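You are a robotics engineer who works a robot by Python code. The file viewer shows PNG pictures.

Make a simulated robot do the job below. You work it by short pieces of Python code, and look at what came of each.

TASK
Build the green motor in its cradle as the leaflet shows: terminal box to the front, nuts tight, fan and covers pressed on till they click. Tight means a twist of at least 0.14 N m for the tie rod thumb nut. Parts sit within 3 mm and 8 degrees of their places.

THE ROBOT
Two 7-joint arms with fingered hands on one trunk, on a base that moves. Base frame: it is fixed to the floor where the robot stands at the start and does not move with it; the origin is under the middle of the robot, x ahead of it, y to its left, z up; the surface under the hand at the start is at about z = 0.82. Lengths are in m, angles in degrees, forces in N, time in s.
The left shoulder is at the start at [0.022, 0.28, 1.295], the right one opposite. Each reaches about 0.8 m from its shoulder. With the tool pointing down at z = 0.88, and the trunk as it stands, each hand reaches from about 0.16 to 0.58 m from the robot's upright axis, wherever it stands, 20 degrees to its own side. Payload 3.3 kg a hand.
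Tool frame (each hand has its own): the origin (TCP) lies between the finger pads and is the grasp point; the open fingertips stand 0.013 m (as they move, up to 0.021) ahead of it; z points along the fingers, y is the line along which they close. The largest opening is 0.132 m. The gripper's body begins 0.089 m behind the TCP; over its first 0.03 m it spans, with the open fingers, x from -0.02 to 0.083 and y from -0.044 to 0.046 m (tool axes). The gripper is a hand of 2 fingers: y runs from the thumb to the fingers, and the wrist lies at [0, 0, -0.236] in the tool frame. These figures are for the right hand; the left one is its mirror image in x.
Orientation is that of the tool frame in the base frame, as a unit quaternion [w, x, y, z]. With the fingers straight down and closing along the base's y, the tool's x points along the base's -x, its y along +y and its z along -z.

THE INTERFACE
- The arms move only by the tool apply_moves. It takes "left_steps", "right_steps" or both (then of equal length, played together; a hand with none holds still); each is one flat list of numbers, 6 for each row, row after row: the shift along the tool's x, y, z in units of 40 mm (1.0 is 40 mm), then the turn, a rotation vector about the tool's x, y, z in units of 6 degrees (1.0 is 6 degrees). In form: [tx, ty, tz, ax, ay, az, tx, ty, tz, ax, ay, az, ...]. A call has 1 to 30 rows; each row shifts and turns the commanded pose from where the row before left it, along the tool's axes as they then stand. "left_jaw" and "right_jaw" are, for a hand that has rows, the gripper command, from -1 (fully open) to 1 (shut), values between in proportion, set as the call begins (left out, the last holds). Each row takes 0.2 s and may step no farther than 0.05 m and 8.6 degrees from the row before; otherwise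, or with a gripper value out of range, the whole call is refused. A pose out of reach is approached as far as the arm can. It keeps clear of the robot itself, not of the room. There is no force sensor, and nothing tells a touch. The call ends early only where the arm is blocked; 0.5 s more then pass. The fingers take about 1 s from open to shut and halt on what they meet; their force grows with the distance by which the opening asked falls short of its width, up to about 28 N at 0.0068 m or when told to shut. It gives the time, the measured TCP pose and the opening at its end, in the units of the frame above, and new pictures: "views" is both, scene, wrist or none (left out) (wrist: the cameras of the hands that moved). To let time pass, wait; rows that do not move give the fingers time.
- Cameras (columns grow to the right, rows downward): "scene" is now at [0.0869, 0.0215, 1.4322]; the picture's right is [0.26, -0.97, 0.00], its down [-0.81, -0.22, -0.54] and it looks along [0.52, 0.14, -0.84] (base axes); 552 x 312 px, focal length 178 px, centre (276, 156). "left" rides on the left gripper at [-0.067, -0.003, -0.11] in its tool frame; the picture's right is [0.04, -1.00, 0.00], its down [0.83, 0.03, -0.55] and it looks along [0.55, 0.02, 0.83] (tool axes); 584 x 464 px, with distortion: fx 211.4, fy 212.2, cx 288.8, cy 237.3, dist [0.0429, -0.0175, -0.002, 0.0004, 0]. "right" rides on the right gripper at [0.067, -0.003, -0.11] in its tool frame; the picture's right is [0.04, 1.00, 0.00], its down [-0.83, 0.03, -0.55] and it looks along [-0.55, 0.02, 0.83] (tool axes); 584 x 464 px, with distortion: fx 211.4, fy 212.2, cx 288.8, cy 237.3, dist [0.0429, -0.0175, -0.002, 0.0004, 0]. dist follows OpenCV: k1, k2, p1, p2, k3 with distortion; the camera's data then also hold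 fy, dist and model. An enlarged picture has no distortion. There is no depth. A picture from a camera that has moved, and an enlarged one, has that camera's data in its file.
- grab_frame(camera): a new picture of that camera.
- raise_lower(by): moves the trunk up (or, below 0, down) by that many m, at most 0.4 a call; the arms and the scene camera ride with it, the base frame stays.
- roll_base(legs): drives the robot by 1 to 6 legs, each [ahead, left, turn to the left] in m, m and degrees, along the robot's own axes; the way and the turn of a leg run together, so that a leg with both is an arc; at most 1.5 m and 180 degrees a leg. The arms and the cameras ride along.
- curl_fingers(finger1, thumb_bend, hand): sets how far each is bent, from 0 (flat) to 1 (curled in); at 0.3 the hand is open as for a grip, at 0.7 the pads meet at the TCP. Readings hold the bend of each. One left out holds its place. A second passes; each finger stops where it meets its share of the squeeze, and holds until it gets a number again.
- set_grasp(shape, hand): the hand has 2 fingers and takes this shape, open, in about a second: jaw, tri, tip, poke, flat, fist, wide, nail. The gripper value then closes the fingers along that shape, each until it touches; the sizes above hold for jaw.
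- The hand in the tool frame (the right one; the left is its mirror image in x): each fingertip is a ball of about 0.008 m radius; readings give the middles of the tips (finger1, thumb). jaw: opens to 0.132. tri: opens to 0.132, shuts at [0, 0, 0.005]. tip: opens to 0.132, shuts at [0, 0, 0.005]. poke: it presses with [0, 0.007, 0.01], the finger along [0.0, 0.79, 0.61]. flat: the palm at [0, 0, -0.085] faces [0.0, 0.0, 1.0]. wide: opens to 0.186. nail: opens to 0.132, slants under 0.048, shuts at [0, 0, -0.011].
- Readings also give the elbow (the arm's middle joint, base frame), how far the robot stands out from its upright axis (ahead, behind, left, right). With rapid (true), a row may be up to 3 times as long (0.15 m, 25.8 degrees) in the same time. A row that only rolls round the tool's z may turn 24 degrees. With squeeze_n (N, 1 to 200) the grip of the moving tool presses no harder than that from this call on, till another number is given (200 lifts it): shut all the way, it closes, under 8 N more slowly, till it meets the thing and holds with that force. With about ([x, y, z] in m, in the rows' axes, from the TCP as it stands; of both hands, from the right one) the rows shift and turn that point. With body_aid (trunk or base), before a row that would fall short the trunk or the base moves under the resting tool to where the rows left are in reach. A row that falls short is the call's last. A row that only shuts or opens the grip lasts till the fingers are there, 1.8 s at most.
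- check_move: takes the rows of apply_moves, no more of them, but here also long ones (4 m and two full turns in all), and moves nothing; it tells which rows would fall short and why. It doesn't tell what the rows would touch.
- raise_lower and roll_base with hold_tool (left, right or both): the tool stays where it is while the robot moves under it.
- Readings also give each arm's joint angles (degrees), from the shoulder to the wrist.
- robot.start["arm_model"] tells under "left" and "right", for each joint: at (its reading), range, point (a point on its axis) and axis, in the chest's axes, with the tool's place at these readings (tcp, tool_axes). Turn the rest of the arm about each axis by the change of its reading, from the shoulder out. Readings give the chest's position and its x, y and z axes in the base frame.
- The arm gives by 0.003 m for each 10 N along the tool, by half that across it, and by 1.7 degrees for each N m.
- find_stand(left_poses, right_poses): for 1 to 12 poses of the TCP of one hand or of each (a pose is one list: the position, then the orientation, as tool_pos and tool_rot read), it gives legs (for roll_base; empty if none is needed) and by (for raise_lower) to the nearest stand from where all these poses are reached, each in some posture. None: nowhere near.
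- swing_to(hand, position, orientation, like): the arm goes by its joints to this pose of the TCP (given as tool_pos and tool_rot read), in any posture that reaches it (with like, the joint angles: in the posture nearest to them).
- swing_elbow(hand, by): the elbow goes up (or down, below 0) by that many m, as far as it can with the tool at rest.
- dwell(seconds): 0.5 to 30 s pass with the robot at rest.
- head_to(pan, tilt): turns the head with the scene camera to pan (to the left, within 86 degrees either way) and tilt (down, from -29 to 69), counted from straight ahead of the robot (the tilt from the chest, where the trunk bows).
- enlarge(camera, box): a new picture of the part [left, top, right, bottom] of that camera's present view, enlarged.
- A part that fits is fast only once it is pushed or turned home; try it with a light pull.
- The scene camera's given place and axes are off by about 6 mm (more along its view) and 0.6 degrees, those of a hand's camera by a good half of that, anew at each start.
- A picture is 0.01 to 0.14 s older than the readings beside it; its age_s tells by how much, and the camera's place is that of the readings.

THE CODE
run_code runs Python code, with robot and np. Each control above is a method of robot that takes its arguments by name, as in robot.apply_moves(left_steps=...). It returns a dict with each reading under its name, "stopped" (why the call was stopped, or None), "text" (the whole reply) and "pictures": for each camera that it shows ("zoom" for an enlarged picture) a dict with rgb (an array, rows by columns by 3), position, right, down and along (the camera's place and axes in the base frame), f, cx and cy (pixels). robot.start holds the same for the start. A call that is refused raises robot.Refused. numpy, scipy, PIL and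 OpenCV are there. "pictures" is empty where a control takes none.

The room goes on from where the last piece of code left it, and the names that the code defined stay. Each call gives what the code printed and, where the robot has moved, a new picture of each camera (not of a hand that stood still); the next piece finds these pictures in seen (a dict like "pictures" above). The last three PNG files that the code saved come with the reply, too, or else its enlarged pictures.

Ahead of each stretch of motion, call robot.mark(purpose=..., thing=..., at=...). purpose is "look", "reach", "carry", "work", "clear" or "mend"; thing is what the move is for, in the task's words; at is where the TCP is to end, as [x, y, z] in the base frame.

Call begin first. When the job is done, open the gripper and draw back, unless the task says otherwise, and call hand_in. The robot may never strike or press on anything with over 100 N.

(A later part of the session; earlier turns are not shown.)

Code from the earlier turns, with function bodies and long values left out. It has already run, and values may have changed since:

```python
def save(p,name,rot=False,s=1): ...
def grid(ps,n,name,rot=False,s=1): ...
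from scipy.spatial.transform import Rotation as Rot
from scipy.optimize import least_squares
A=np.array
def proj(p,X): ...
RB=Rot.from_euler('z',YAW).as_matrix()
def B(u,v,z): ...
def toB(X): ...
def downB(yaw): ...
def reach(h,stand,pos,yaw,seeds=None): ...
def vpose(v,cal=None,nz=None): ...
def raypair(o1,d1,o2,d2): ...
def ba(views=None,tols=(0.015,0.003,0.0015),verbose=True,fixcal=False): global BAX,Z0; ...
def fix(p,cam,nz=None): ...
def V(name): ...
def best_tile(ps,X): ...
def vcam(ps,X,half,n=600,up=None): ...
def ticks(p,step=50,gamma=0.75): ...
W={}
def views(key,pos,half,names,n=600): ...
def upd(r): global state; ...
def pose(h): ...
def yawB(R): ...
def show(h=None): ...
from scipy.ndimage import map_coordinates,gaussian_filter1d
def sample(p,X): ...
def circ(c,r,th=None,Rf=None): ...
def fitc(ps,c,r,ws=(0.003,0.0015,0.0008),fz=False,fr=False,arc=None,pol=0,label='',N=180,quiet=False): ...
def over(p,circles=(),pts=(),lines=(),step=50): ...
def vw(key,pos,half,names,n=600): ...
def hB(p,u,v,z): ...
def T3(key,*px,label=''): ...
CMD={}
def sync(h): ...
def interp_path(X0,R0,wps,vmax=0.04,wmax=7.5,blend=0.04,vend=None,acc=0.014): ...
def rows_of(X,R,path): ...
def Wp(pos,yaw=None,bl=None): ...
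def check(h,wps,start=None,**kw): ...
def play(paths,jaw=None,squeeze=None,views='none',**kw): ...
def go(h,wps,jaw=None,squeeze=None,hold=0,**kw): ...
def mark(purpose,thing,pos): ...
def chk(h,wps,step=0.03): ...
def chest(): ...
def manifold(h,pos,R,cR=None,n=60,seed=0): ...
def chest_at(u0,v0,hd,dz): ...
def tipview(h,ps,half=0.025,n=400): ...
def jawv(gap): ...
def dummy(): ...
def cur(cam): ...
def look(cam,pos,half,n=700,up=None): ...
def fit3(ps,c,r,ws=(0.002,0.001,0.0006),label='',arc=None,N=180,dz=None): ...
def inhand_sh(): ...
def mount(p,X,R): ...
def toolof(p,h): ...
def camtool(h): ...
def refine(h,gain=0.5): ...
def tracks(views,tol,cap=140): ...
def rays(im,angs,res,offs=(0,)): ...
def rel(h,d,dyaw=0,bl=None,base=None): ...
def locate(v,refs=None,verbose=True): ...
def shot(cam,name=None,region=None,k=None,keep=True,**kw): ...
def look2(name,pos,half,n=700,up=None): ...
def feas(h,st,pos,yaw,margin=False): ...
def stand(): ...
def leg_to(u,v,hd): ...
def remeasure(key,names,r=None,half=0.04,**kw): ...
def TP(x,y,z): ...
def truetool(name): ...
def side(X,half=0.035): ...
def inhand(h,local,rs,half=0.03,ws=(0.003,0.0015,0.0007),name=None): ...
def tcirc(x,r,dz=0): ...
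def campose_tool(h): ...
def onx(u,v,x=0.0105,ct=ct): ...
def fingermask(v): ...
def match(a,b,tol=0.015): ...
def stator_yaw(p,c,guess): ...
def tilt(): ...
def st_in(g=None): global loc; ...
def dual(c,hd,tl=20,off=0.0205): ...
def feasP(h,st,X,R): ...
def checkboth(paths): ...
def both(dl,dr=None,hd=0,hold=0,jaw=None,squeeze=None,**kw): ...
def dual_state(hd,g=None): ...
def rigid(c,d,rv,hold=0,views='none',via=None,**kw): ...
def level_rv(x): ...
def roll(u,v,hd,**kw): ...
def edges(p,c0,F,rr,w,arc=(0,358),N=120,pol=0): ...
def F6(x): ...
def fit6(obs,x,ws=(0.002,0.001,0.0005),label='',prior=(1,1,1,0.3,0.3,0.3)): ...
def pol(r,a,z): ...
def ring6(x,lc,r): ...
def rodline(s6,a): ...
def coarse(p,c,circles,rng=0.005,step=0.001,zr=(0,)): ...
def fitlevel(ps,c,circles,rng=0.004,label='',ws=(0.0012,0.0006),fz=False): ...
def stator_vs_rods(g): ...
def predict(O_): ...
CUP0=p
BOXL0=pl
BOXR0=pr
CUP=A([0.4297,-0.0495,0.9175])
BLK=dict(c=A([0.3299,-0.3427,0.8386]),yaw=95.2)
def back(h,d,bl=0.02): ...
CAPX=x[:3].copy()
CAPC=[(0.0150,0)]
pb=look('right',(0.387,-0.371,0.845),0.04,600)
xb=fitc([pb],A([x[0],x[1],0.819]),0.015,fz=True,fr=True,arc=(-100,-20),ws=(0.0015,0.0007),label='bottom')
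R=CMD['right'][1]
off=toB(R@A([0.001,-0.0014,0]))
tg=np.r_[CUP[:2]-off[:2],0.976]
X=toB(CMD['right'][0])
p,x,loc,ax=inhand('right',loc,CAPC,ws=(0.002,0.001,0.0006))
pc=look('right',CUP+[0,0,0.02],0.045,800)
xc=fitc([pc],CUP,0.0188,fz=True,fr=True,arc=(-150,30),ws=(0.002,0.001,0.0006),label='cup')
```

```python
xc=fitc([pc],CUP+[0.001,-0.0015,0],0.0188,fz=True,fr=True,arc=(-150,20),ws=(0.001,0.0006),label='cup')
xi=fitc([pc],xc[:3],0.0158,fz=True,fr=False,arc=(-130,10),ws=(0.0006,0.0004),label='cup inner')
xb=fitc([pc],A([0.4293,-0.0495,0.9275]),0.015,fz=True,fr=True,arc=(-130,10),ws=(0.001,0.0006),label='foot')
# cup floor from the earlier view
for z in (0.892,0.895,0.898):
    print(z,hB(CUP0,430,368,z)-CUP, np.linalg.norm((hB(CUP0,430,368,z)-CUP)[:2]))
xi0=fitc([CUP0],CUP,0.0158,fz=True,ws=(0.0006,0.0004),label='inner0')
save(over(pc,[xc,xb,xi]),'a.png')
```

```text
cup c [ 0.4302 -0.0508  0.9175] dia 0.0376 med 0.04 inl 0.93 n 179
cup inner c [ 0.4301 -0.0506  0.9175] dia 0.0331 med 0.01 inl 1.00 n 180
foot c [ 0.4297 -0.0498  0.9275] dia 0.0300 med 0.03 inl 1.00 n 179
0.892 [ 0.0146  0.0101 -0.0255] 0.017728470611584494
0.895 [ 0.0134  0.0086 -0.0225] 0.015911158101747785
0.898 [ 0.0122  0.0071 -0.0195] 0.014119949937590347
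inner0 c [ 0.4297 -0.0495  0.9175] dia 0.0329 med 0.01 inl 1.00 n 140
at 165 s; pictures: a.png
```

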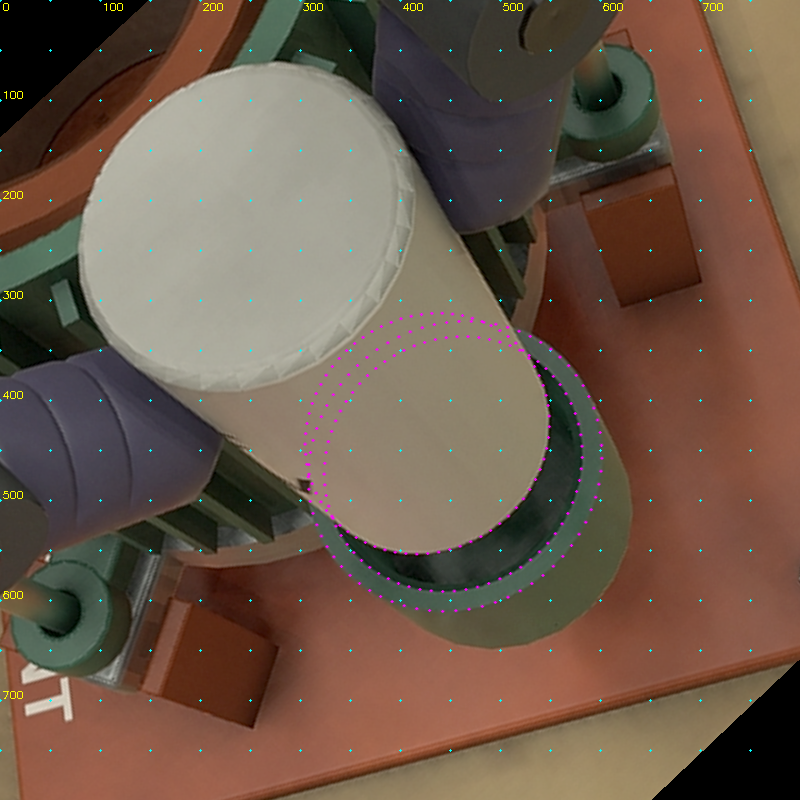

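```python
t0=tilt()
r=go('right',[rel('right',(0.0004,-0.0007,-0.007),bl=0.002),rel('right',(0.0004,-0.0007,-0.0325))],vmax=0.007,acc=0.004,hold=1)
p,x,loc,ax=inhand('right',loc,CAPC,ws=(0.002,0.001,0.0006))
pc=look('right',CUP+[0,0,0.015],0.04,700)
xc=fitc([pc],CUP+[0.0005,-0.001,0],0.0188,fz=True,fr=True,arc=(-150,20),ws=(0.001,0.0006),label='cup')
print(t0,tilt())
save(over(pc,[xc],lines=[tcirc(x,0.015)]),'a.png')
```

```text
right err mm [-1.53  0.62  1.8 ] deg [0.   0.   0.05]
right B [ 0.4269 -0.0493  0.9453] yaw 117.05 lean [0. 0.] gap 0.0251 q [  96.   -4. -113.   75.  -69.   12.  -37.] tips [ 0.      0.0185  0.0042 -0.0002 -0.0225  0.004 ] t 166.7
 c [ 0.4299 -0.0509  0.9541] lean deg (u,v) [ 0.66 -1.35] med 0.03 inl 0.97 n 88
in hand [ 0.0015 -0.0015 -0.0093] axis [ 0.0294  0.0008 -0.9996]
cup c [ 0.43   -0.0511  0.9175] dia 0.0376 med 0.03 inl 0.97 n 180
[0.0108 0.0015] [0.0109 0.0014]
at 167 s; pictures: scene, right, a.png
```

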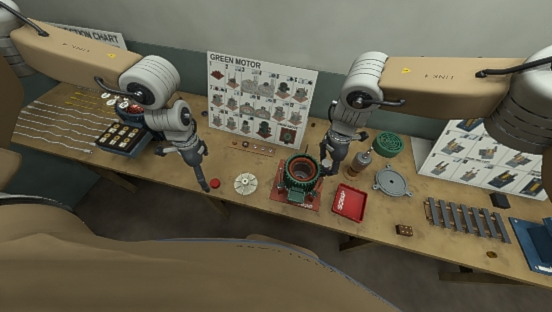

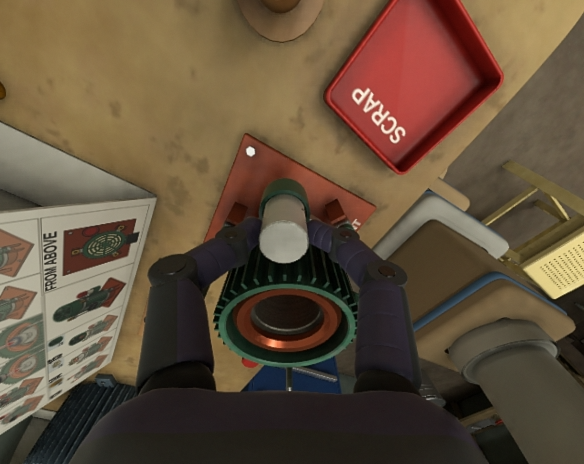

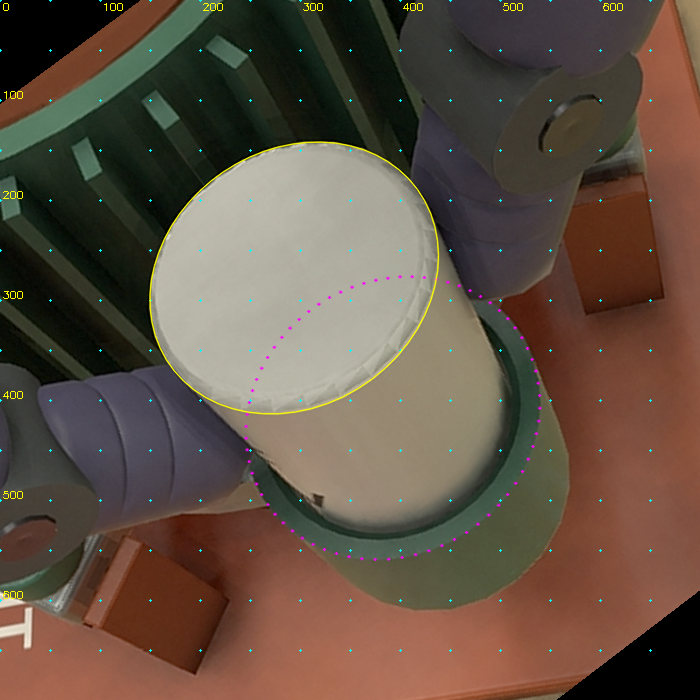

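```python
W['box']=[vcam(V('e1_scene'),B(0.311,0.02,0.92),0.035,600),BOXL0,BOXR0]
W['box'][1]=vcam([BOXL0],B(0.300,0.035,0.92),0.02,600); W['box'][2]=vcam([BOXR0],B(0.300,0.0,0.92),0.02,600)
grid([over(q) for q in W['box']],3,'a.png')
```

```text
at 167 s; pictures: a.png
```

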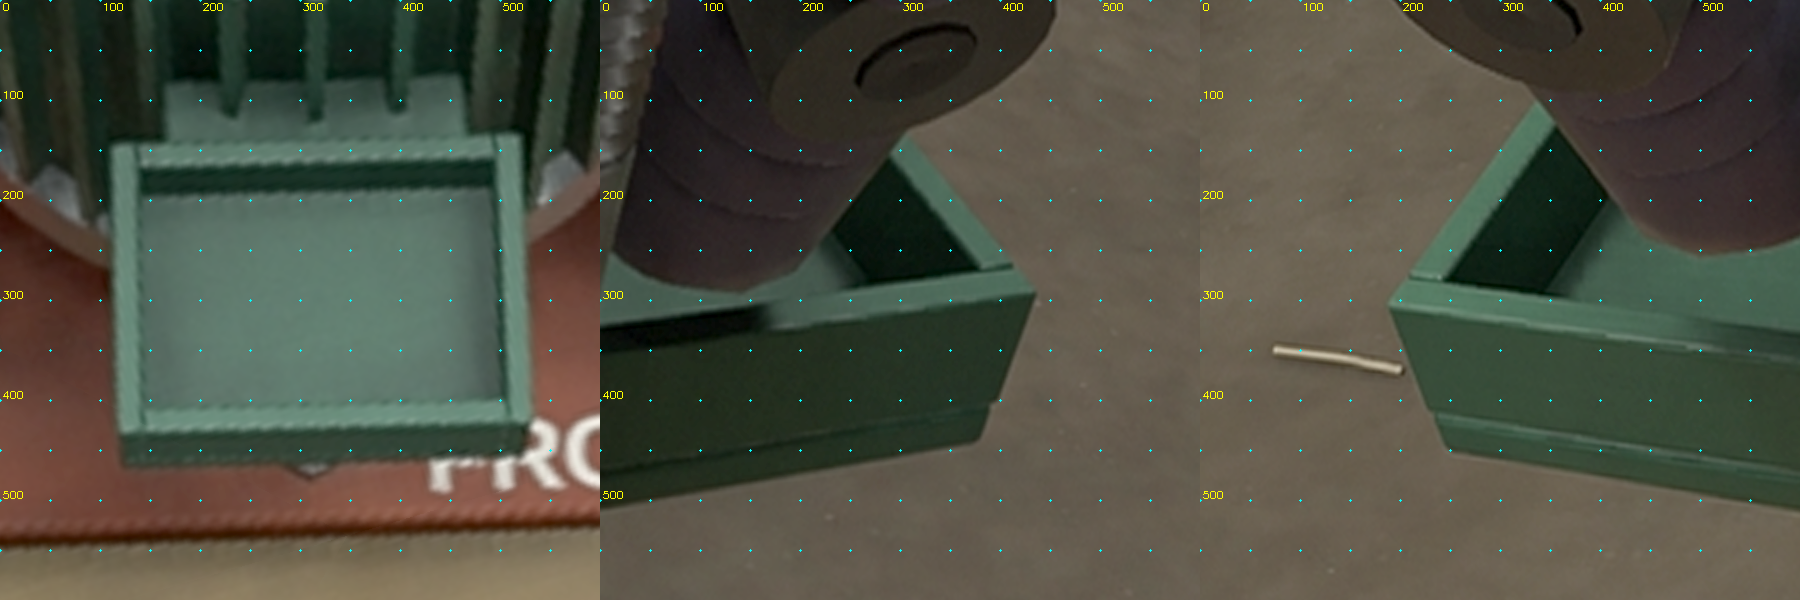

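```python
cl=T3('box',(119,431),(1035,291),None,label='front-left rim'); cr=T3('box',(531,420),None,(1390,303),label='front-right rim')
zr=(cl[2]+cr[2])/2; S_=W['box'][0]
for nm,q in [('FL',(119,431)),('FR',(531,420)),('BL',(110,143)),('BR',(521,131)),('iFL',(147,407)),('iFR',(503,397)),('iBL',(139,167)),('iBR',(494,157))]: print(nm,hB(S_,*q,zr))
def drop(p,px,xy):
    o=toB(p['position']); d=hB(p,*px,0.9)-o; t=((xy-o[:2])@d[:2])/(d[:2]@d[:2]); return o+t*d
print('wall bottom L',drop(W['box'][1],(393,403),cl[:2]),'R',drop(W['box'][2],(229,408),cr[:2]))
print('base bottom L',drop(W['box'][1],(380,440),cl[:2]),'R',drop(W['box'][2],(247,450),cr[:2]))
print('floor',drop(S_,(142,194),hB(S_,139,167,zr)[:2]),drop(S_,(492,186),hB(S_,494,157,zr)[:2]))
ps=vw('cov',(0.53,-0.68,0.828),0.05,['start_right','e1_right','p0_right','e1_scene','s1_scene','s1_right'],500)
grid([over(q) for q in ps],3,'a.png')
```

```text
front-left rim [0.2938 0.0409 0.9244] [0.29 0.29]
front-right rim [ 0.2949 -0.0057  0.9233] [0.66 0.66]
FL [0.2938 0.0411 0.9238]
FR [ 0.2943 -0.0061  0.9238]
BL [0.3297 0.0419 0.9238]
BR [ 0.3303 -0.0063  0.9238]
iFL [0.2967 0.0379 0.9238]
iFR [ 0.2972 -0.003   0.9238]
iBL [0.3266 0.0385 0.9238]
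iBR [ 0.3271 -0.0031  0.9238]
wall bottom L [0.2941 0.0406 0.9147] R [ 0.2954 -0.0052  0.914 ]
base bottom L [0.2941 0.0407 0.9113] R [ 0.2955 -0.0051  0.91  ]
floor [0.3266 0.0384 0.9155] [ 0.327  -0.0032  0.915 ]
at 167 s; pictures: a.png
```

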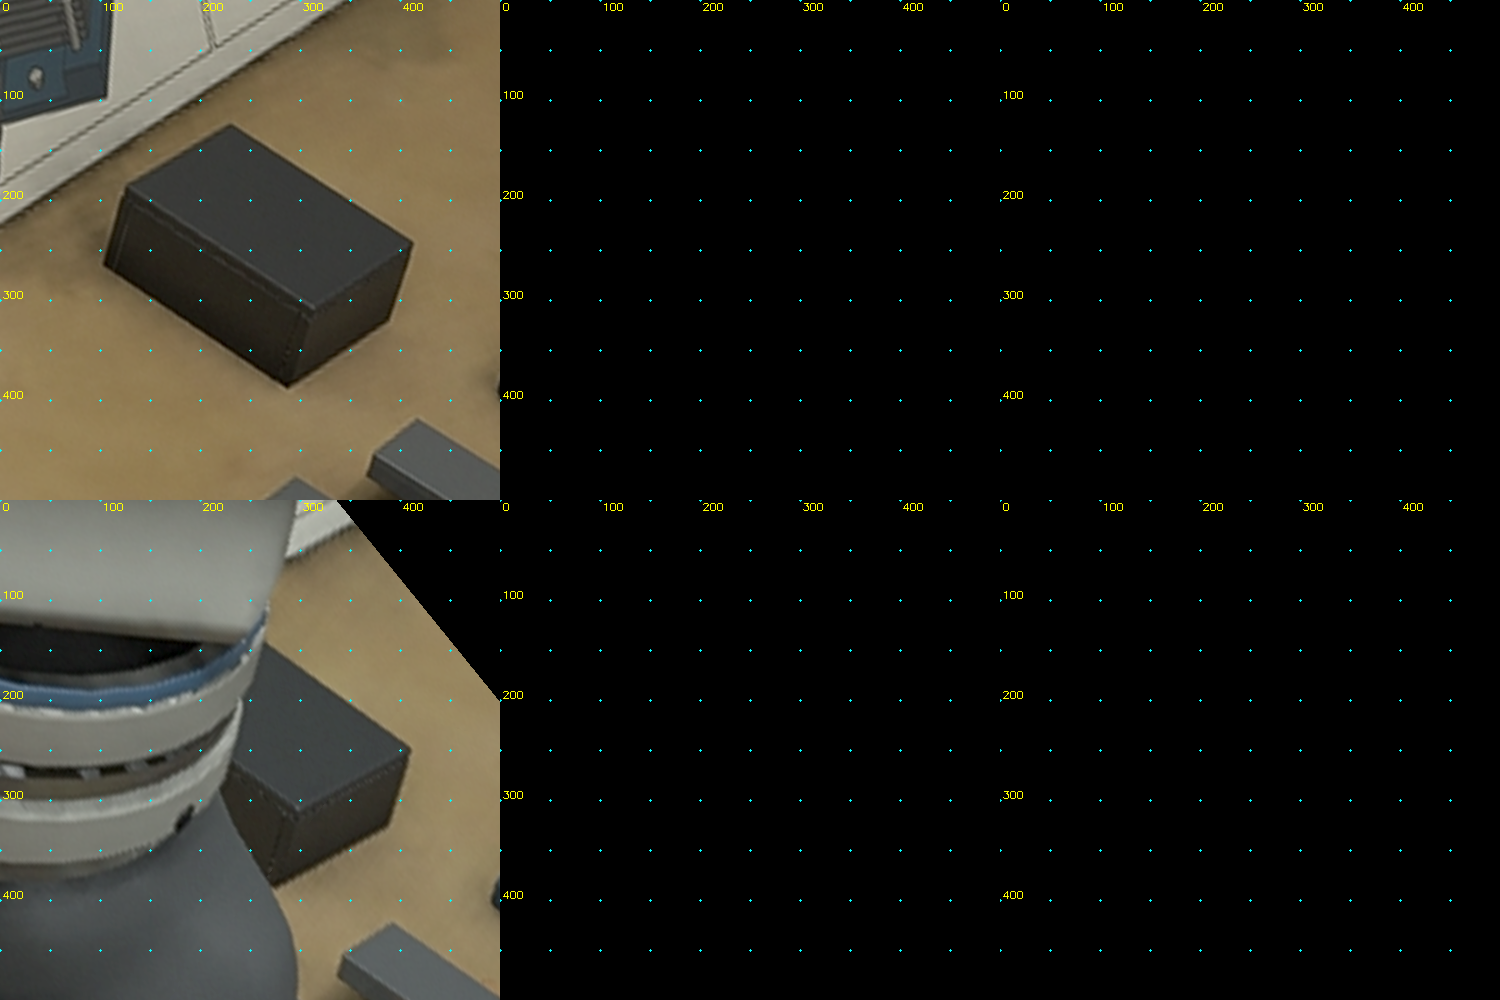

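```python
BOX=dict(c=A([0.3119,0.0177,0.924]),yaw=0.9,floor=0.915)
mark('clear','capacitor',(0.428,-0.05,0.985))
r=play({'right':[rel('right',(0,0,-0.001))]*3},jaw={'right':jawv(0.052)})
p,x,loc,ax=inhand('right',loc,CAPC,ws=(0.002,0.001,0.0006))
CAPTOP=x[:3].copy()
mark('reach','terminal block',(0.33,-0.343,0.839))
r=go('right',[rel('right',(0,0,0.04),bl=0.015),Wp((0.40,-0.17,0.985),85,0.04),Wp((0.33,-0.343,0.885),5.2)],wmax=8.3)
shot('right','e2_right'); refine('right')
W['blk']=[look2('e2_right',BLK['c'],0.035,700)]
def brick(c,yaw,l,w):
    Q=Rot.from_euler('z',yaw,degrees=True); return A([c+Q.apply([a*l/2,b*w/2,0]) for a,b in [(1,1),(1,-1),(-1,-1),(-1,1),(1,1)]])
print(truetool('e2_right')[0],toB(CMD['right'][0]))
save(over(W['blk'][0],lines=[brick(BLK['c'],BLK['yaw'],0.0396,0.0274)]),'a.png')
```

```text
right err mm [-1.87  0.51  2.5 ] deg [ 0.02 -0.16  0.05]
right B [ 0.4265 -0.0494  0.945 ] yaw 117.05 lean [0.16 0.02] gap 0.0526 q [  96.   -4. -113.   75.  -69.   12.  -37.] tips [ 0.0001  0.0332  0.0053  0.0004 -0.0341  0.0048] t 167.8
 c [ 0.4298 -0.0507  0.9531] lean deg (u,v) [ 1.28 -1.51] med 0.04 inl 0.90 n 92
in hand [ 0.0012 -0.002  -0.0086] axis [ 0.0369 -0.0088 -0.9993]
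right err mm [0.28 0.66 0.2 ] deg [ 0.09 -0.24 -0.06]
right B [ 0.3303 -0.3423  0.8852] yaw 5.14 lean [0.24 0.09] gap 0.0521 q [  90.   56. -117.  115.  -64.  -12.   51.] tips [ 0.0001  0.0332  0.0053  0.0004 -0.0341  0.0048] t 172.4
locate e2_right feat 123 pts 65 nz(B mm) [-0.95  0.71  1.34] [ 0.07  0.01 -0.02] sd [0.26 0.23 0.18 0.05 0.06 0.04]
[ 0.3296 -0.3428  0.8865] [ 0.3302 -0.343   0.8851]
at 172 s; pictures: scene, right, a.png
```

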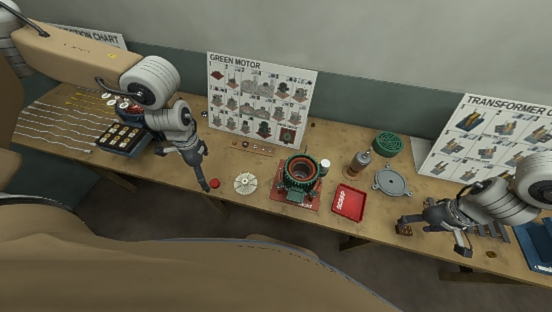

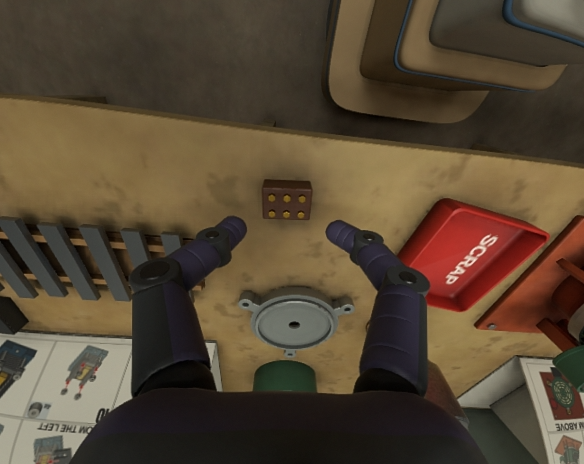

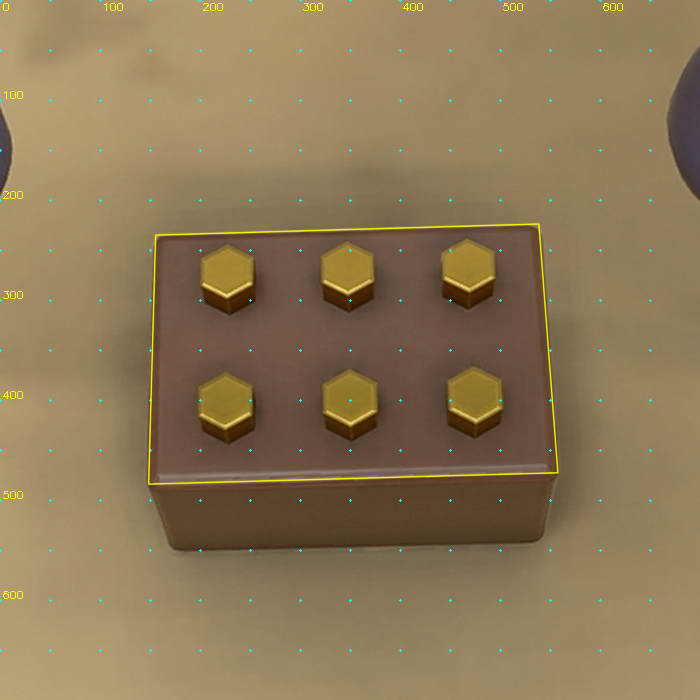

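```python
def pose6(x): return x[:3],Rot.from_rotvec([x[3],x[4],0]).as_matrix()@Rot.from_euler('z',x[5]).as_matrix()
def fitpoly(ps,x0,segs,ws=(0.0015,0.0008,0.0005),prior=(1,1,1,1,1,1),label='',N=30):
    """x = (u,v,z,rx,ry,yaw[rad]); segs: list of (P,Q) in the part's frame, or one list per view"""
    x=A(x0,float).copy(); x00=x.copy(); pr=A(prior,float)
    for w in ws:
        obs=[]
        for k,p in enumerate(ps):
            c,R=pose6(x); o=toB(p['position'])
            for P,Q in (segs[k] if isinstance(segs,dict) else segs):
                P=A(P,float);Q=A(Q,float); t=np.linspace(0.08,0.92,N); E=c+(P+t[:,None]*(Q-P))@R.T; d=R@(Q-P); n=np.cross(d,E.mean(0)-o); n/=np.linalg.norm(n)
                s=np.linspace(-w*1.3,w*1.3,53); ds=s[1]-s[0]; col,ok=sample(p,(E[:,None]+s[None,:,None]*n)@RB.T); pix=np.linalg.norm(E.mean(0)-o)/p['f']
                g=gaussian_filter1d(np.sqrt(gaussian_filter1d(col,1.0,axis=0))*10,max(0.8*pix/ds,1),axis=1,order=1,mode='nearest'); m=np.linalg.norm(g,axis=2)
                i=np.clip((m*np.exp(-0.5*(s/w)**2)).argmax(1),1,51); a=np.arange(N)
                for _ in range(4): i=np.clip(i+(m[a,np.minimum(i+1,52)]>m[a,i])-(m[a,i-1]>m[a,i])*1,1,51)
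                good=ok.all(1)&(i>1)&(i<51)
                if good.any(): D=E[good]+s[i[good]][:,None]*n-o; obs.append((o,D,P,Q))
        def res(y):
            c,R=pose6(y); out=[]
            for o,D,P,Q in obs:
                n=np.cross(c+R@P-o,R@(Q-P)); n/=np.linalg.norm(n); out.append(D@n*1e3)
            return np.r_[np.concatenate(out),(y-x00)/pr*0.1]
        s_=least_squares(res,x,loss='cauchy',f_scale=w*1e3/5,x_scale=[.001]*3+[.02]*3); x=s_.x
    f=s_.fun[:-6]; print(label,'c',x[:3],'rot deg',np.round(np.degrees(x[3:]),2),'med %.2f inl %.2f n %d'%(np.median(abs(f)),np.mean(abs(f)<0.3),len(f)))
    return x
def rect(l,w,z=0,which=(0,1,2,3)):
    P=[A([a*l/2,b*w/2,z]) for a,b in [(1,1),(1,-1),(-1,-1),(-1,1),(1,1)]]; return [(P[i],P[i+1]) for i in which]
def plines(x,segs): c,R=pose6(x); return [[c+R@A(P),c+R@A(Q)] for P,Q in segs]
mark('reach','terminal block',(0.33,-0.343,0.838))
r=go('right',[Wp((0.3303,-0.3428,0.838),5.2)],vmax=0.016,acc=0.008)
r=go('right',[],hold=4,jaw=1,squeeze=12)
X,R=camtool('right'); p=look('right',BLK['c'],0.035,700)
BLKS=rect(0.0396,0.0272)+rect(0.039,0.027,-0.0200,(3,))
x=fitpoly([p],np.r_[BLK['c'],0,0,np.radians(95.2)],BLKS,ws=(0.002,0.001,0.0005),label='block'); BL_in=R.T@RB@(x[:3]-X); print(BL_in)
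save(over(p,lines=plines(x,BLKS)),'a.png')
```

```text
right err mm [-2.62  0.43 -0.7 ] deg [-0.35 -0.09 -0.06]
right B [ 0.3277 -0.3424  0.8373] yaw 5.14 lean [ 0.08 -0.35] gap 0.0521 q [  82.   53. -118.  108.  -58.  -16.   47.] tips [ 0.0001  0.0332  0.0053  0.0004 -0.0341  0.0048] t 173.7
right err mm [-2.35  0.26 -0.7 ] deg [-0.34  0.03 -0.06]
right B [ 0.3279 -0.3425  0.8373] yaw 5.14 lean [-0.03 -0.34] gap 0.0363 q [  82.   53. -118.  108.  -58.  -16.   47.] tips [-0.0001  0.026   0.0046 -0.0002 -0.0257  0.0041] t 175.4
block c [ 0.3292 -0.342   0.8395] rot deg [ 0.16  0.95 95.35] med 0.05 inl 1.00 n 150
[-0.0009  0.0005 -0.0012]
at 175 s; pictures: scene, right, a.png
```

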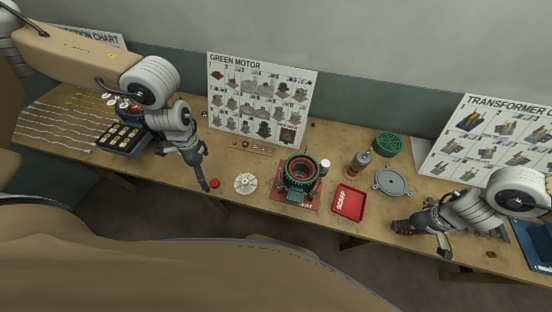

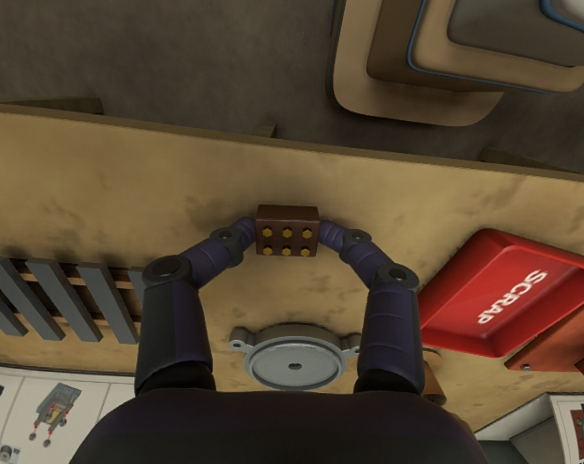

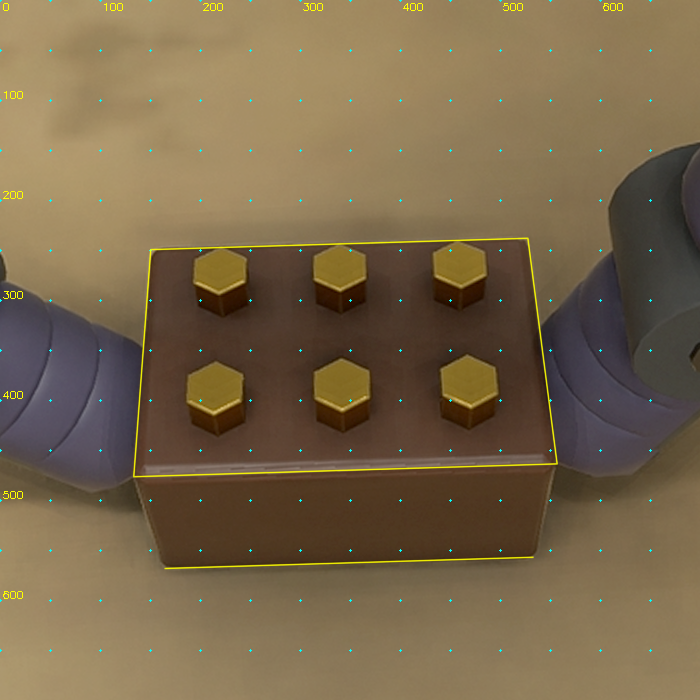

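```python
refine('right')
R=downB(BOX['yaw']-0.1); off=toB(R@BL_in)
tg=np.r_[BOX['c'][:2]-off[:2],0.951]
mark('carry','terminal block',(tg[0],tg[1],0.936))
X=toB(CMD['right'][0])
r=go('right',[Wp((X[0],X[1],0.89),None,0.04),Wp((0.308,-0.10,0.96),R,0.04),Wp(tg,R)])
X,R=camtool('right'); p=look('right',BOX['c']+[0,0,0.012],0.04,800)
x=fitpoly([p],np.r_[X+toB(R@BL_in),0,0,np.radians(91)],BLKS,ws=(0.002,0.001,0.0005),label='block'); print(R.T@RB@(x[:3]-X))
BOXS=rect(0.0475,0.036,0,(0,2,3))+rect(0.0415,0.030,0,(3,))
xb0=np.r_[BOX['c'],0,0,np.radians(90.9)]
save(over(p,lines=plines(x,BLKS)+plines(xb0,BOXS)),'a.png')
```

```text
right err mm [-1.09  0.69  0.7 ] deg [0.03 0.23 0.28]
right B [0.3099 0.0179 0.9517] yaw 1.08 lean [-0.23  0.03] gap 0.0363 q [  98.  -13. -108.   94.  -70.    6.  106.] tips [-0.0001  0.026   0.0046 -0.0003 -0.0253  0.0035] t 178.5
block c [0.3107 0.0193 0.9544] rot deg [-1.54  1.29 90.8 ] med 0.05 inl 0.98 n 92
[-0.0008  0.0007 -0.0017]
at 178 s; pictures: scene, right, a.png
```

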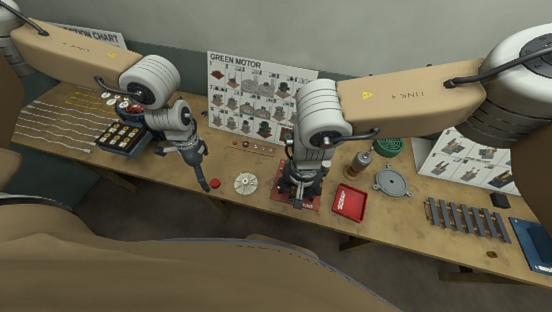

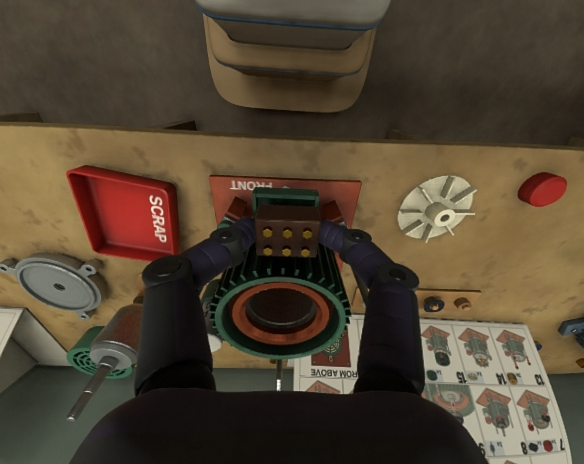

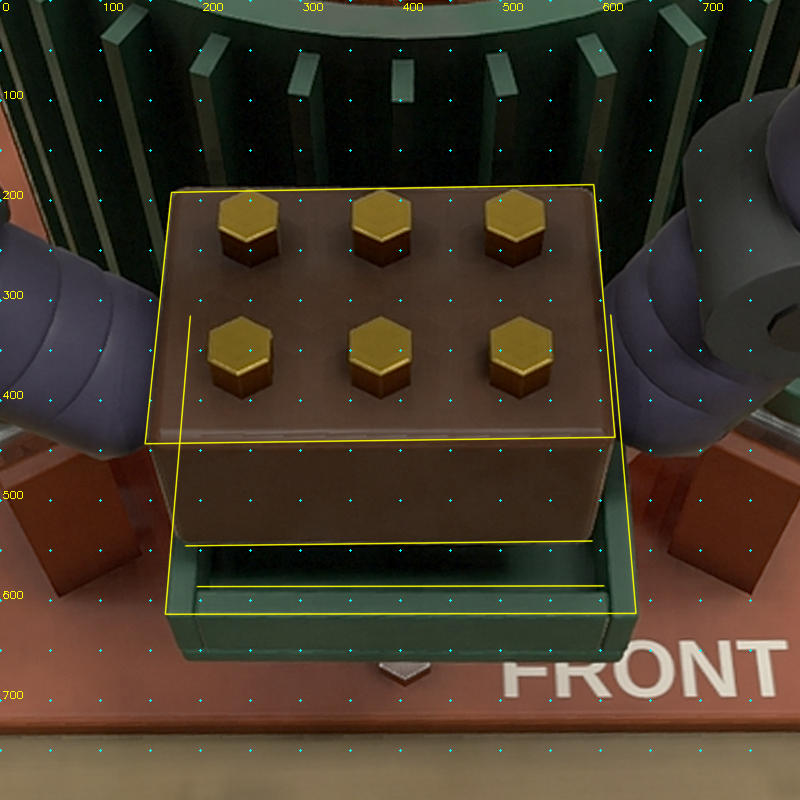

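```python
t0=tilt()
r=go('right',[rel('right',(0.0011,-0.0013,-0.006),bl=0.002),rel('right',(0.0011,-0.0013,-0.0178))],vmax=0.005,acc=0.004,hold=1)
X,R=camtool('right'); p=look('right',BOX['c']+[0,0,0.005],0.035,800)
BLKT=rect(0.0396,0.0272)
x=fitpoly([p],np.r_[X+toB(R@A([-0.0008,0.0007,-0.0015])),0,0,np.radians(91)],BLKT,ws=(0.0015,0.001,0.0005),label='block',prior=(1,1,1,.002,.002,1)); print(R.T@RB@(x[:3]-X))
print(t0,tilt())
save(over(p,lines=plines(x,BLKT)+plines(xb0,BOXS)),'a.png')
```

```text
right err mm [-0.08  1.74  4.3 ] deg [0.37 0.19 0.17]
right B [0.312  0.0177 0.9375] yaw 0.97 lean [-0.19  0.37] gap 0.0352 q [  96.  -13. -110.   93.  -68.    4.  105.] tips [ 0.      0.0256  0.0038  0.0003 -0.0243  0.0039] t 179.8
block c [0.3139 0.0197 0.9382] rot deg [-4.09 -0.01 89.44] med 0.07 inl 0.80 n 91
[-0.0033  0.001  -0.0007]
[0.0105 0.0019] [0.0098 0.0018]
at 180 s; pictures: scene, right, a.png
```

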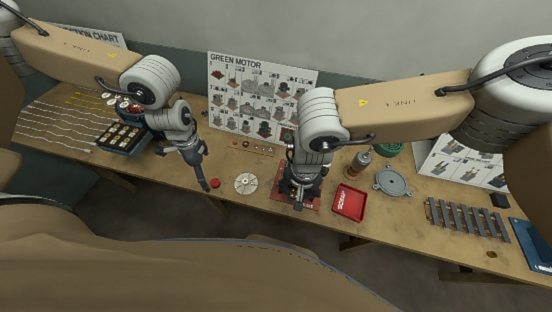

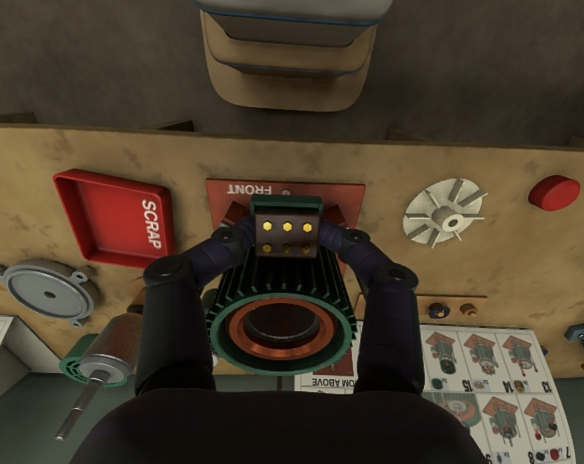

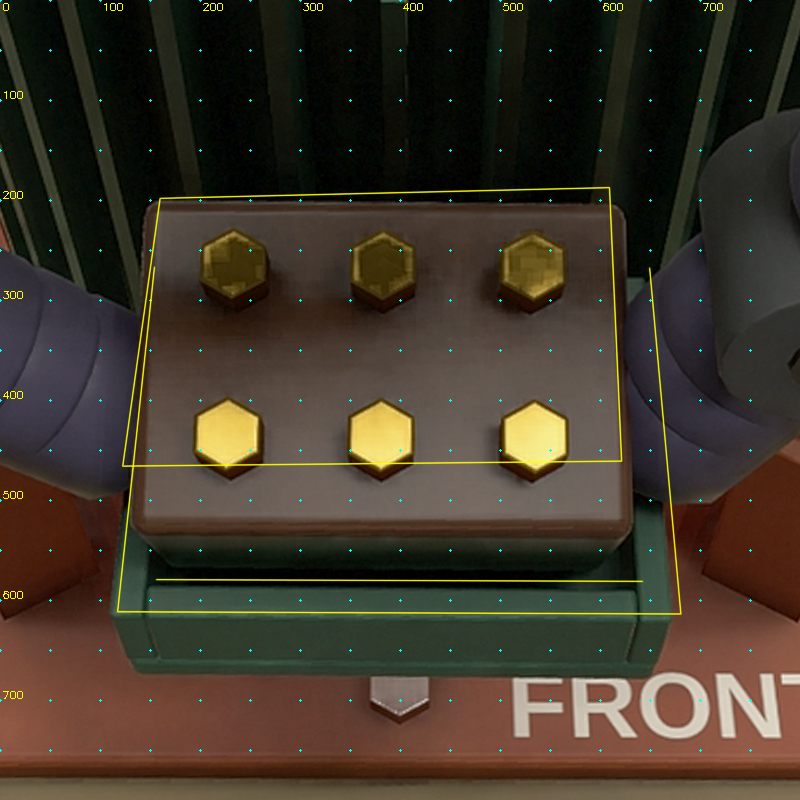

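```python
def studs(p,x0,px,label=''):
    P=A([[a,b,0.0038] for b in (-0.007,0.007) for a in (0.012,0,-0.012)])
    def res(y): c,R=pose6(y); return (proj(p,(c+P@R.T)@RB.T)-A(px)).ravel()
    s=least_squares(res,x0,x_scale=[.001]*3+[.02]*3); print(label,s.x[:3],np.round(np.degrees(s.x[3:]),1),np.round(abs(s.fun).max(),1)); return s.x
xs=studs(p,np.r_[0.311,0.019,0.939,0,-0.3,1.58],[(233,264),(383,265),(533,266),(228,433),(381,433),(534,434)])
x=fitpoly([p],xs,rect(0.0398,0.0278),ws=(0.001,0.0005),label='block')
xb=fitpoly([p],xb0+[-0.0005,0.0006,0,0,0,0],rect(0.0475,0.036,0,(3,))+rect(0.0415,0.030,0,(3,))+[((0.02375,0.018,0),(0.02375,0.008,0)),((-0.02375,0.018,0),(-0.02375,0.008,0))],ws=(0.0008,0.0005),label='box',prior=(1,1,1e-5,1e-5,1e-5,1))
c,Rb=pose6(x); print('back bottom',c+Rb@A([0,-0.014,-0.02]),'front bottom',c+Rb@A([0,0.014,-0.02]),'TCP',X,'cmd',toB(CMD['right'][0]))
ps=look('scene',(0.311,0.02,0.925),0.04,800)
grid([over(p,lines=plines(x,rect(0.0398,0.0278)+rect(0.0398,0.0278,-0.02))+plines(xb,rect(0.0415,0.030)))],1,'a.png')
```

```text
[0.3095 0.019  0.9389] [  0.4 -16.   90.8] 0.9
block c [0.3117 0.019  0.9356] rot deg [  7.11 -28.55  94.86] med 0.10 inl 0.83 n 92
box c [0.3114 0.0184 0.924 ] rot deg [-0.    0.   90.91] med 0.04 inl 0.97 n 94
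back bottom [0.3334 0.0221 0.925 ] front bottom [0.309  0.0206 0.9114] TCP [0.3106 0.0186 0.9374] cmd [0.3121 0.0159 0.9332]
at 180 s; pictures: a.png
```

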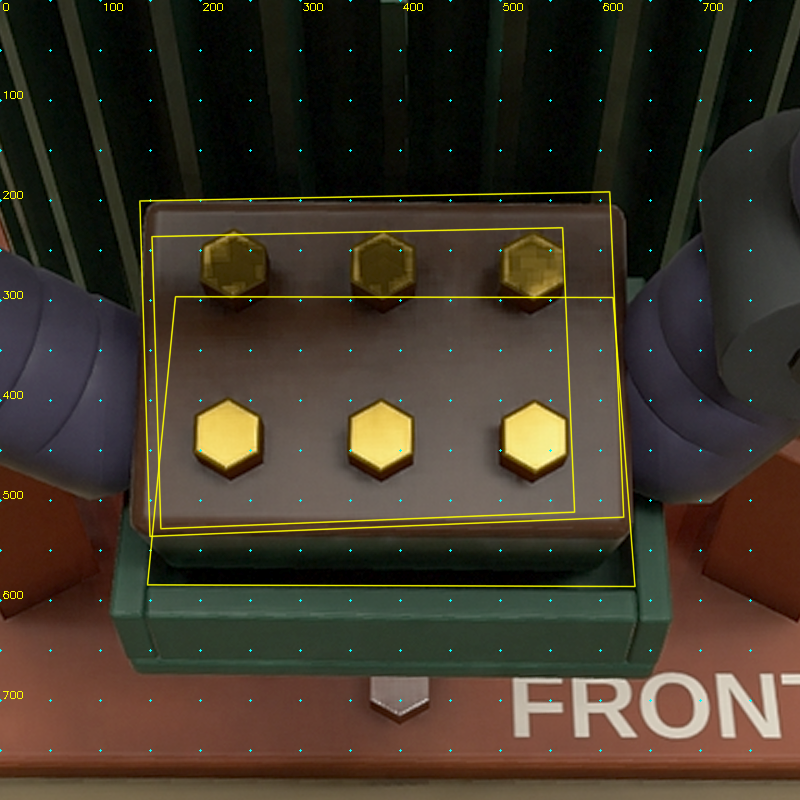

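```python
mark('mend','terminal block',(0.311,0.018,0.935))
r=play({'right':[rel('right',d) for d in [(-0.001,0,0.003),(-0.003,0.0002,0.004),(-0.0032,0.0002,0.003),(-0.0028,0.0002,0.0015),(-0.002,0.0002,0.0003),(-0.0015,0.0002,0.0)]]})
X,R=camtool('right'); p=look('right',BOX['c']+[0,0,0.005],0.035,800); print(X,tilt())
save(over(p,lines=plines(xb,rect(0.0415,0.030))),'a.png')
```

```text
right err mm [-0.56  0.72  4.9 ] deg [0.37 0.19 0.17]
right B [0.3101 0.0168 0.9381] yaw 0.97 lean [-0.19  0.37] gap 0.0347 q [  96.  -13. -109.   93.  -69.    4.  106.] tips [-0.0004  0.0243  0.0048  0.0003 -0.0243  0.0039] t 181.2
[0.3089 0.0171 0.9379] [0.0101 0.002 ]
at 181 s; pictures: scene, a.png
```

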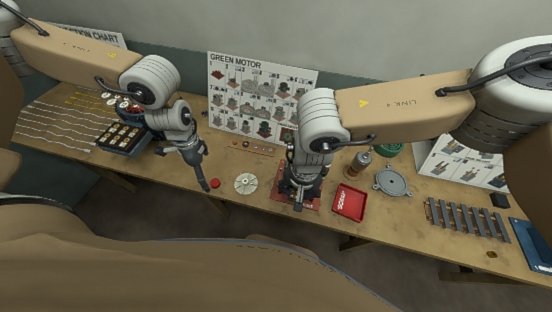

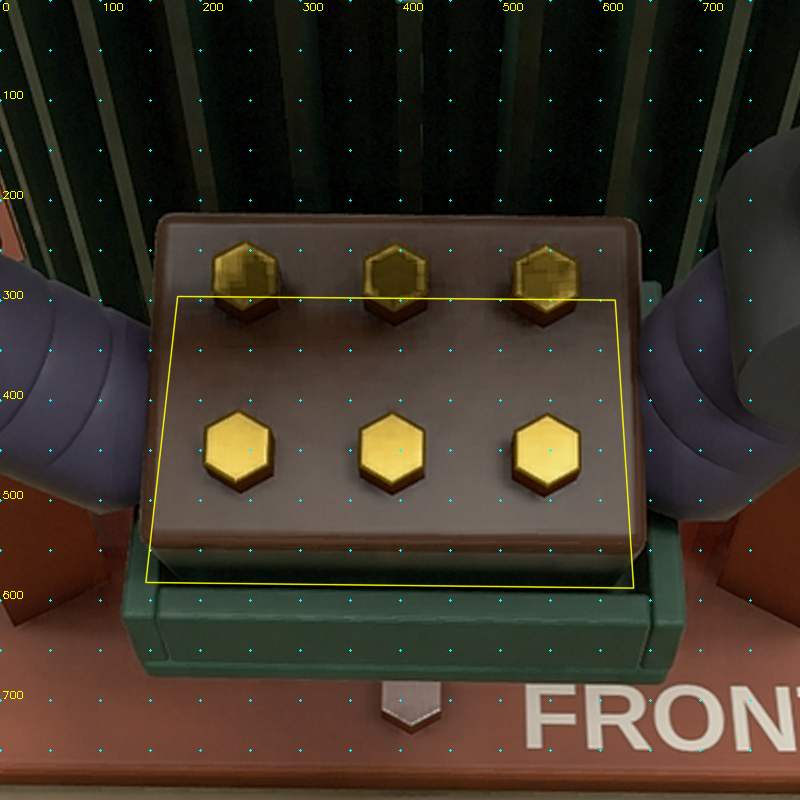

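```python
xs=studs(p,xs,[(245,275),(395,277),(546,279),(238,446),(392,448),(546,450)])
BOXF=rect(0.0475,0.036,0,(3,))+rect(0.0415,0.030,0,(3,))+[((0.02375,0.018,0),(0.02375,0.008,0)),((-0.02375,0.018,0),(-0.02375,0.008,0))]
xb=fitpoly([p],xb+[-0.0003,-0.0015,0,0,0,0],BOXF,ws=(0.0008,0.0005),label='box',prior=(1,1,1e-5,1e-5,1e-5,1))
c,Rb=pose6(xs); print('back bottom',c+Rb@A([0,-0.014,-0.02])-xb[:3],'front bottom',c+Rb@A([0,0.014,-0.02])-xb[:3])
pl=look('left',(0.311,0.02,0.925),0.04,800)
BL8=rect(0.04,0.028)+rect(0.04,0.028,-0.02)
grid([over(p,lines=plines(xs,BL8)+plines(xb,rect(0.0415,0.030))),over(pl)],2,'a.png')
```

```text
[0.3081 0.0179 0.939 ] [  0.4 -17.9  90.7] 0.5
box c [0.3112 0.0172 0.924 ] rot deg [-0.   0.  91.1] med 0.06 inl 0.99 n 91
back bottom [0.0164 0.0011 0.0003] front bottom [-0.0102  0.0008 -0.0083]
at 181 s; pictures: a.png
```

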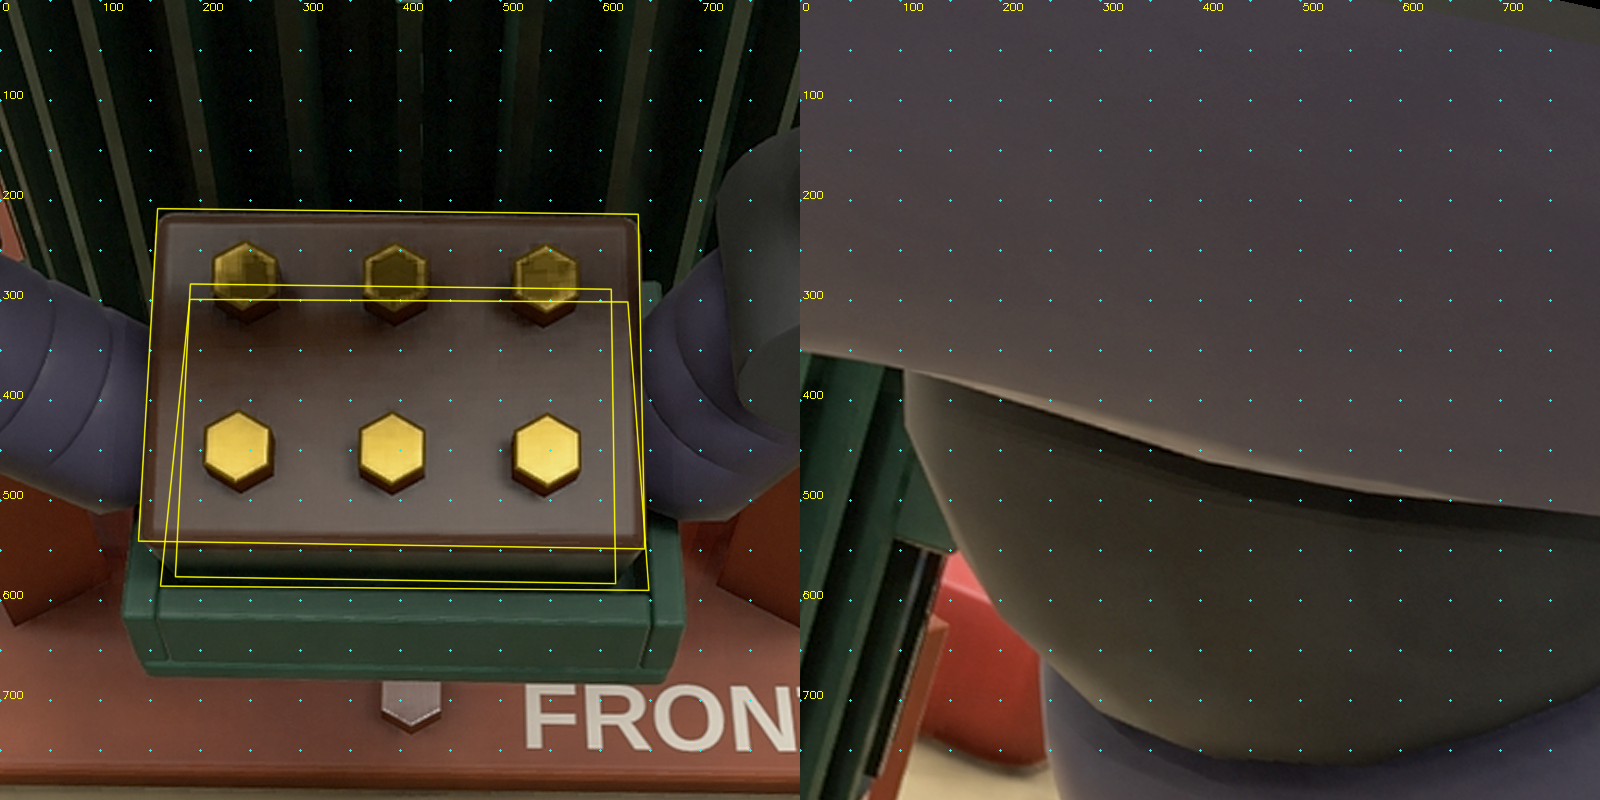

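```python
def about(h,piv,rv,d=(0,0,0),base=None):
    X,R=base or CMD[h]; Q=Rot.from_rotvec(RB@np.radians(A(rv,float))).as_matrix(); P=X+R@A(piv,float)
    return (P+Q@(X-P)+RB@A(d,float),Q@R)
w1=rel('right',(0.0005,-0.0005,0.012),bl=0.004)
w2=about('right',(0,0,0.0045),(0,17.5,0),(0.0012,-0.0007,0.0185))
r=chk('right',[w1,w2])
if 'every row' in r['text']:
    r=go('right',[w1,w2],vmax=0.02,acc=0.007,wmax=6)
    X,R=camtool('right'); p=look('right',BOX['c']+[0,0,0.012],0.04,800); print(X,tilt())
    save(over(p,lines=plines(xb,rect(0.0415,0.030))),'a.png')
```

```text
4 rows: every row is in reach
right err mm [-0.58 -1.11  0.51] deg [ 0.21 -0.25  0.31]
right B [0.3126 0.0143 0.952 ] yaw 1.08 lean [-16.99   0.11] gap 0.0342 q [  95.  -14. -110.   74.  -70.   28.   88.] tips [-0.0004  0.0243  0.0048  0.0003 -0.0243  0.0039] t 183.5
[0.3118 0.0149 0.9525] [0.0107 0.0018]
at 184 s; pictures: scene, right, a.png
```

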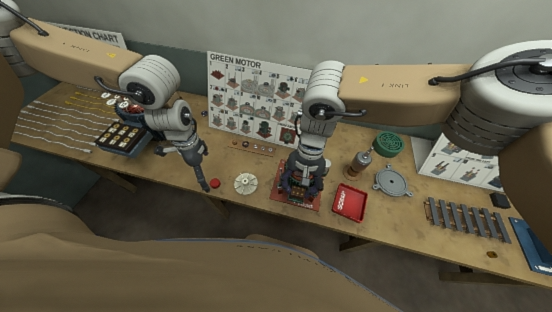

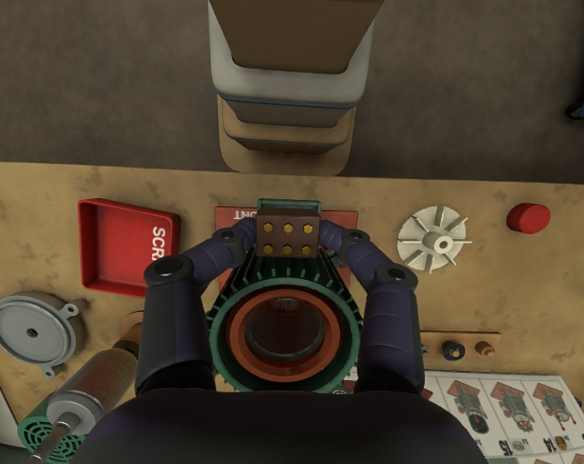

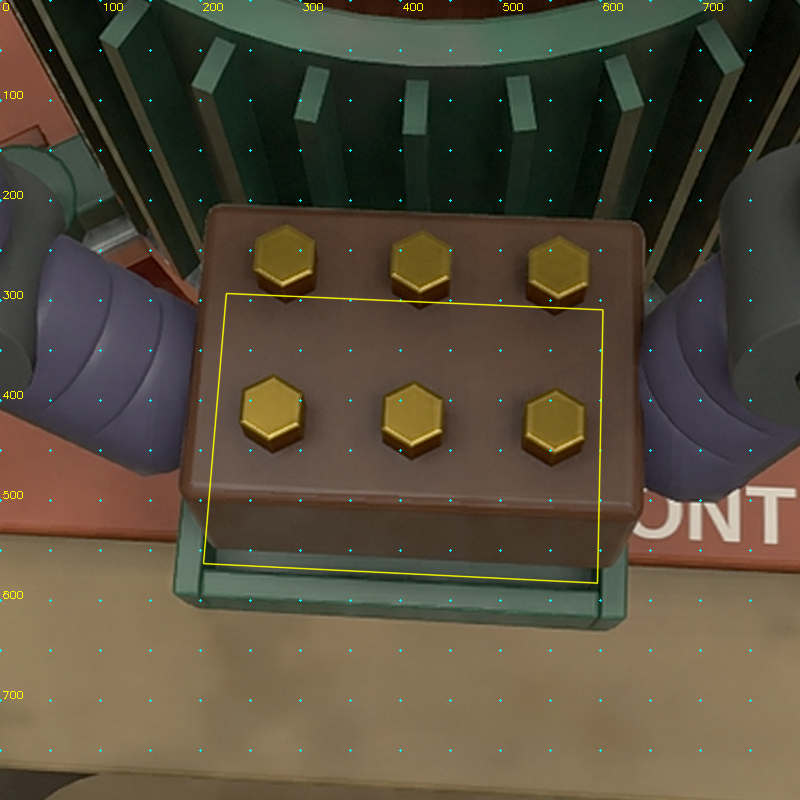

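```python
xs=studs(p,np.r_[0.311,0.016,0.953,0,0,1.58],[(286,254),(421,260),(558,265),(272,407),(413,414),(554,421)])
xb=fitpoly([p],xb+[-0.0002,0.0002,0,0,0,0],BOXF,ws=(0.0008,0.0005),label='box',prior=(1,1,1e-5,1e-5,1e-5,1))
c,Rb=pose6(xs); print('bottom centre',c+Rb@A([0,0,-0.02])-xb[:3],'back bottom',c+Rb@A([0,-0.014,-0.02])-xb[:3],'front bottom',c+Rb@A([0,0.014,-0.02])-xb[:3])
save(over(p,lines=plines(xs,BL8)+plines(xb,rect(0.0415,0.030)+BOXF)),'a.png')
```

```text
[0.3123 0.0158 0.9532] [-0.7  1.1 90.9] 0.7
box c [0.3108 0.0169 0.924 ] rot deg [-0.    0.   90.98] med 0.11 inl 0.80 n 120
bottom centre [ 0.0012 -0.0014  0.0092] back bottom [ 0.0152 -0.0012  0.009 ] front bottom [-0.0128 -0.0016  0.0095]
at 184 s; pictures: a.png
```

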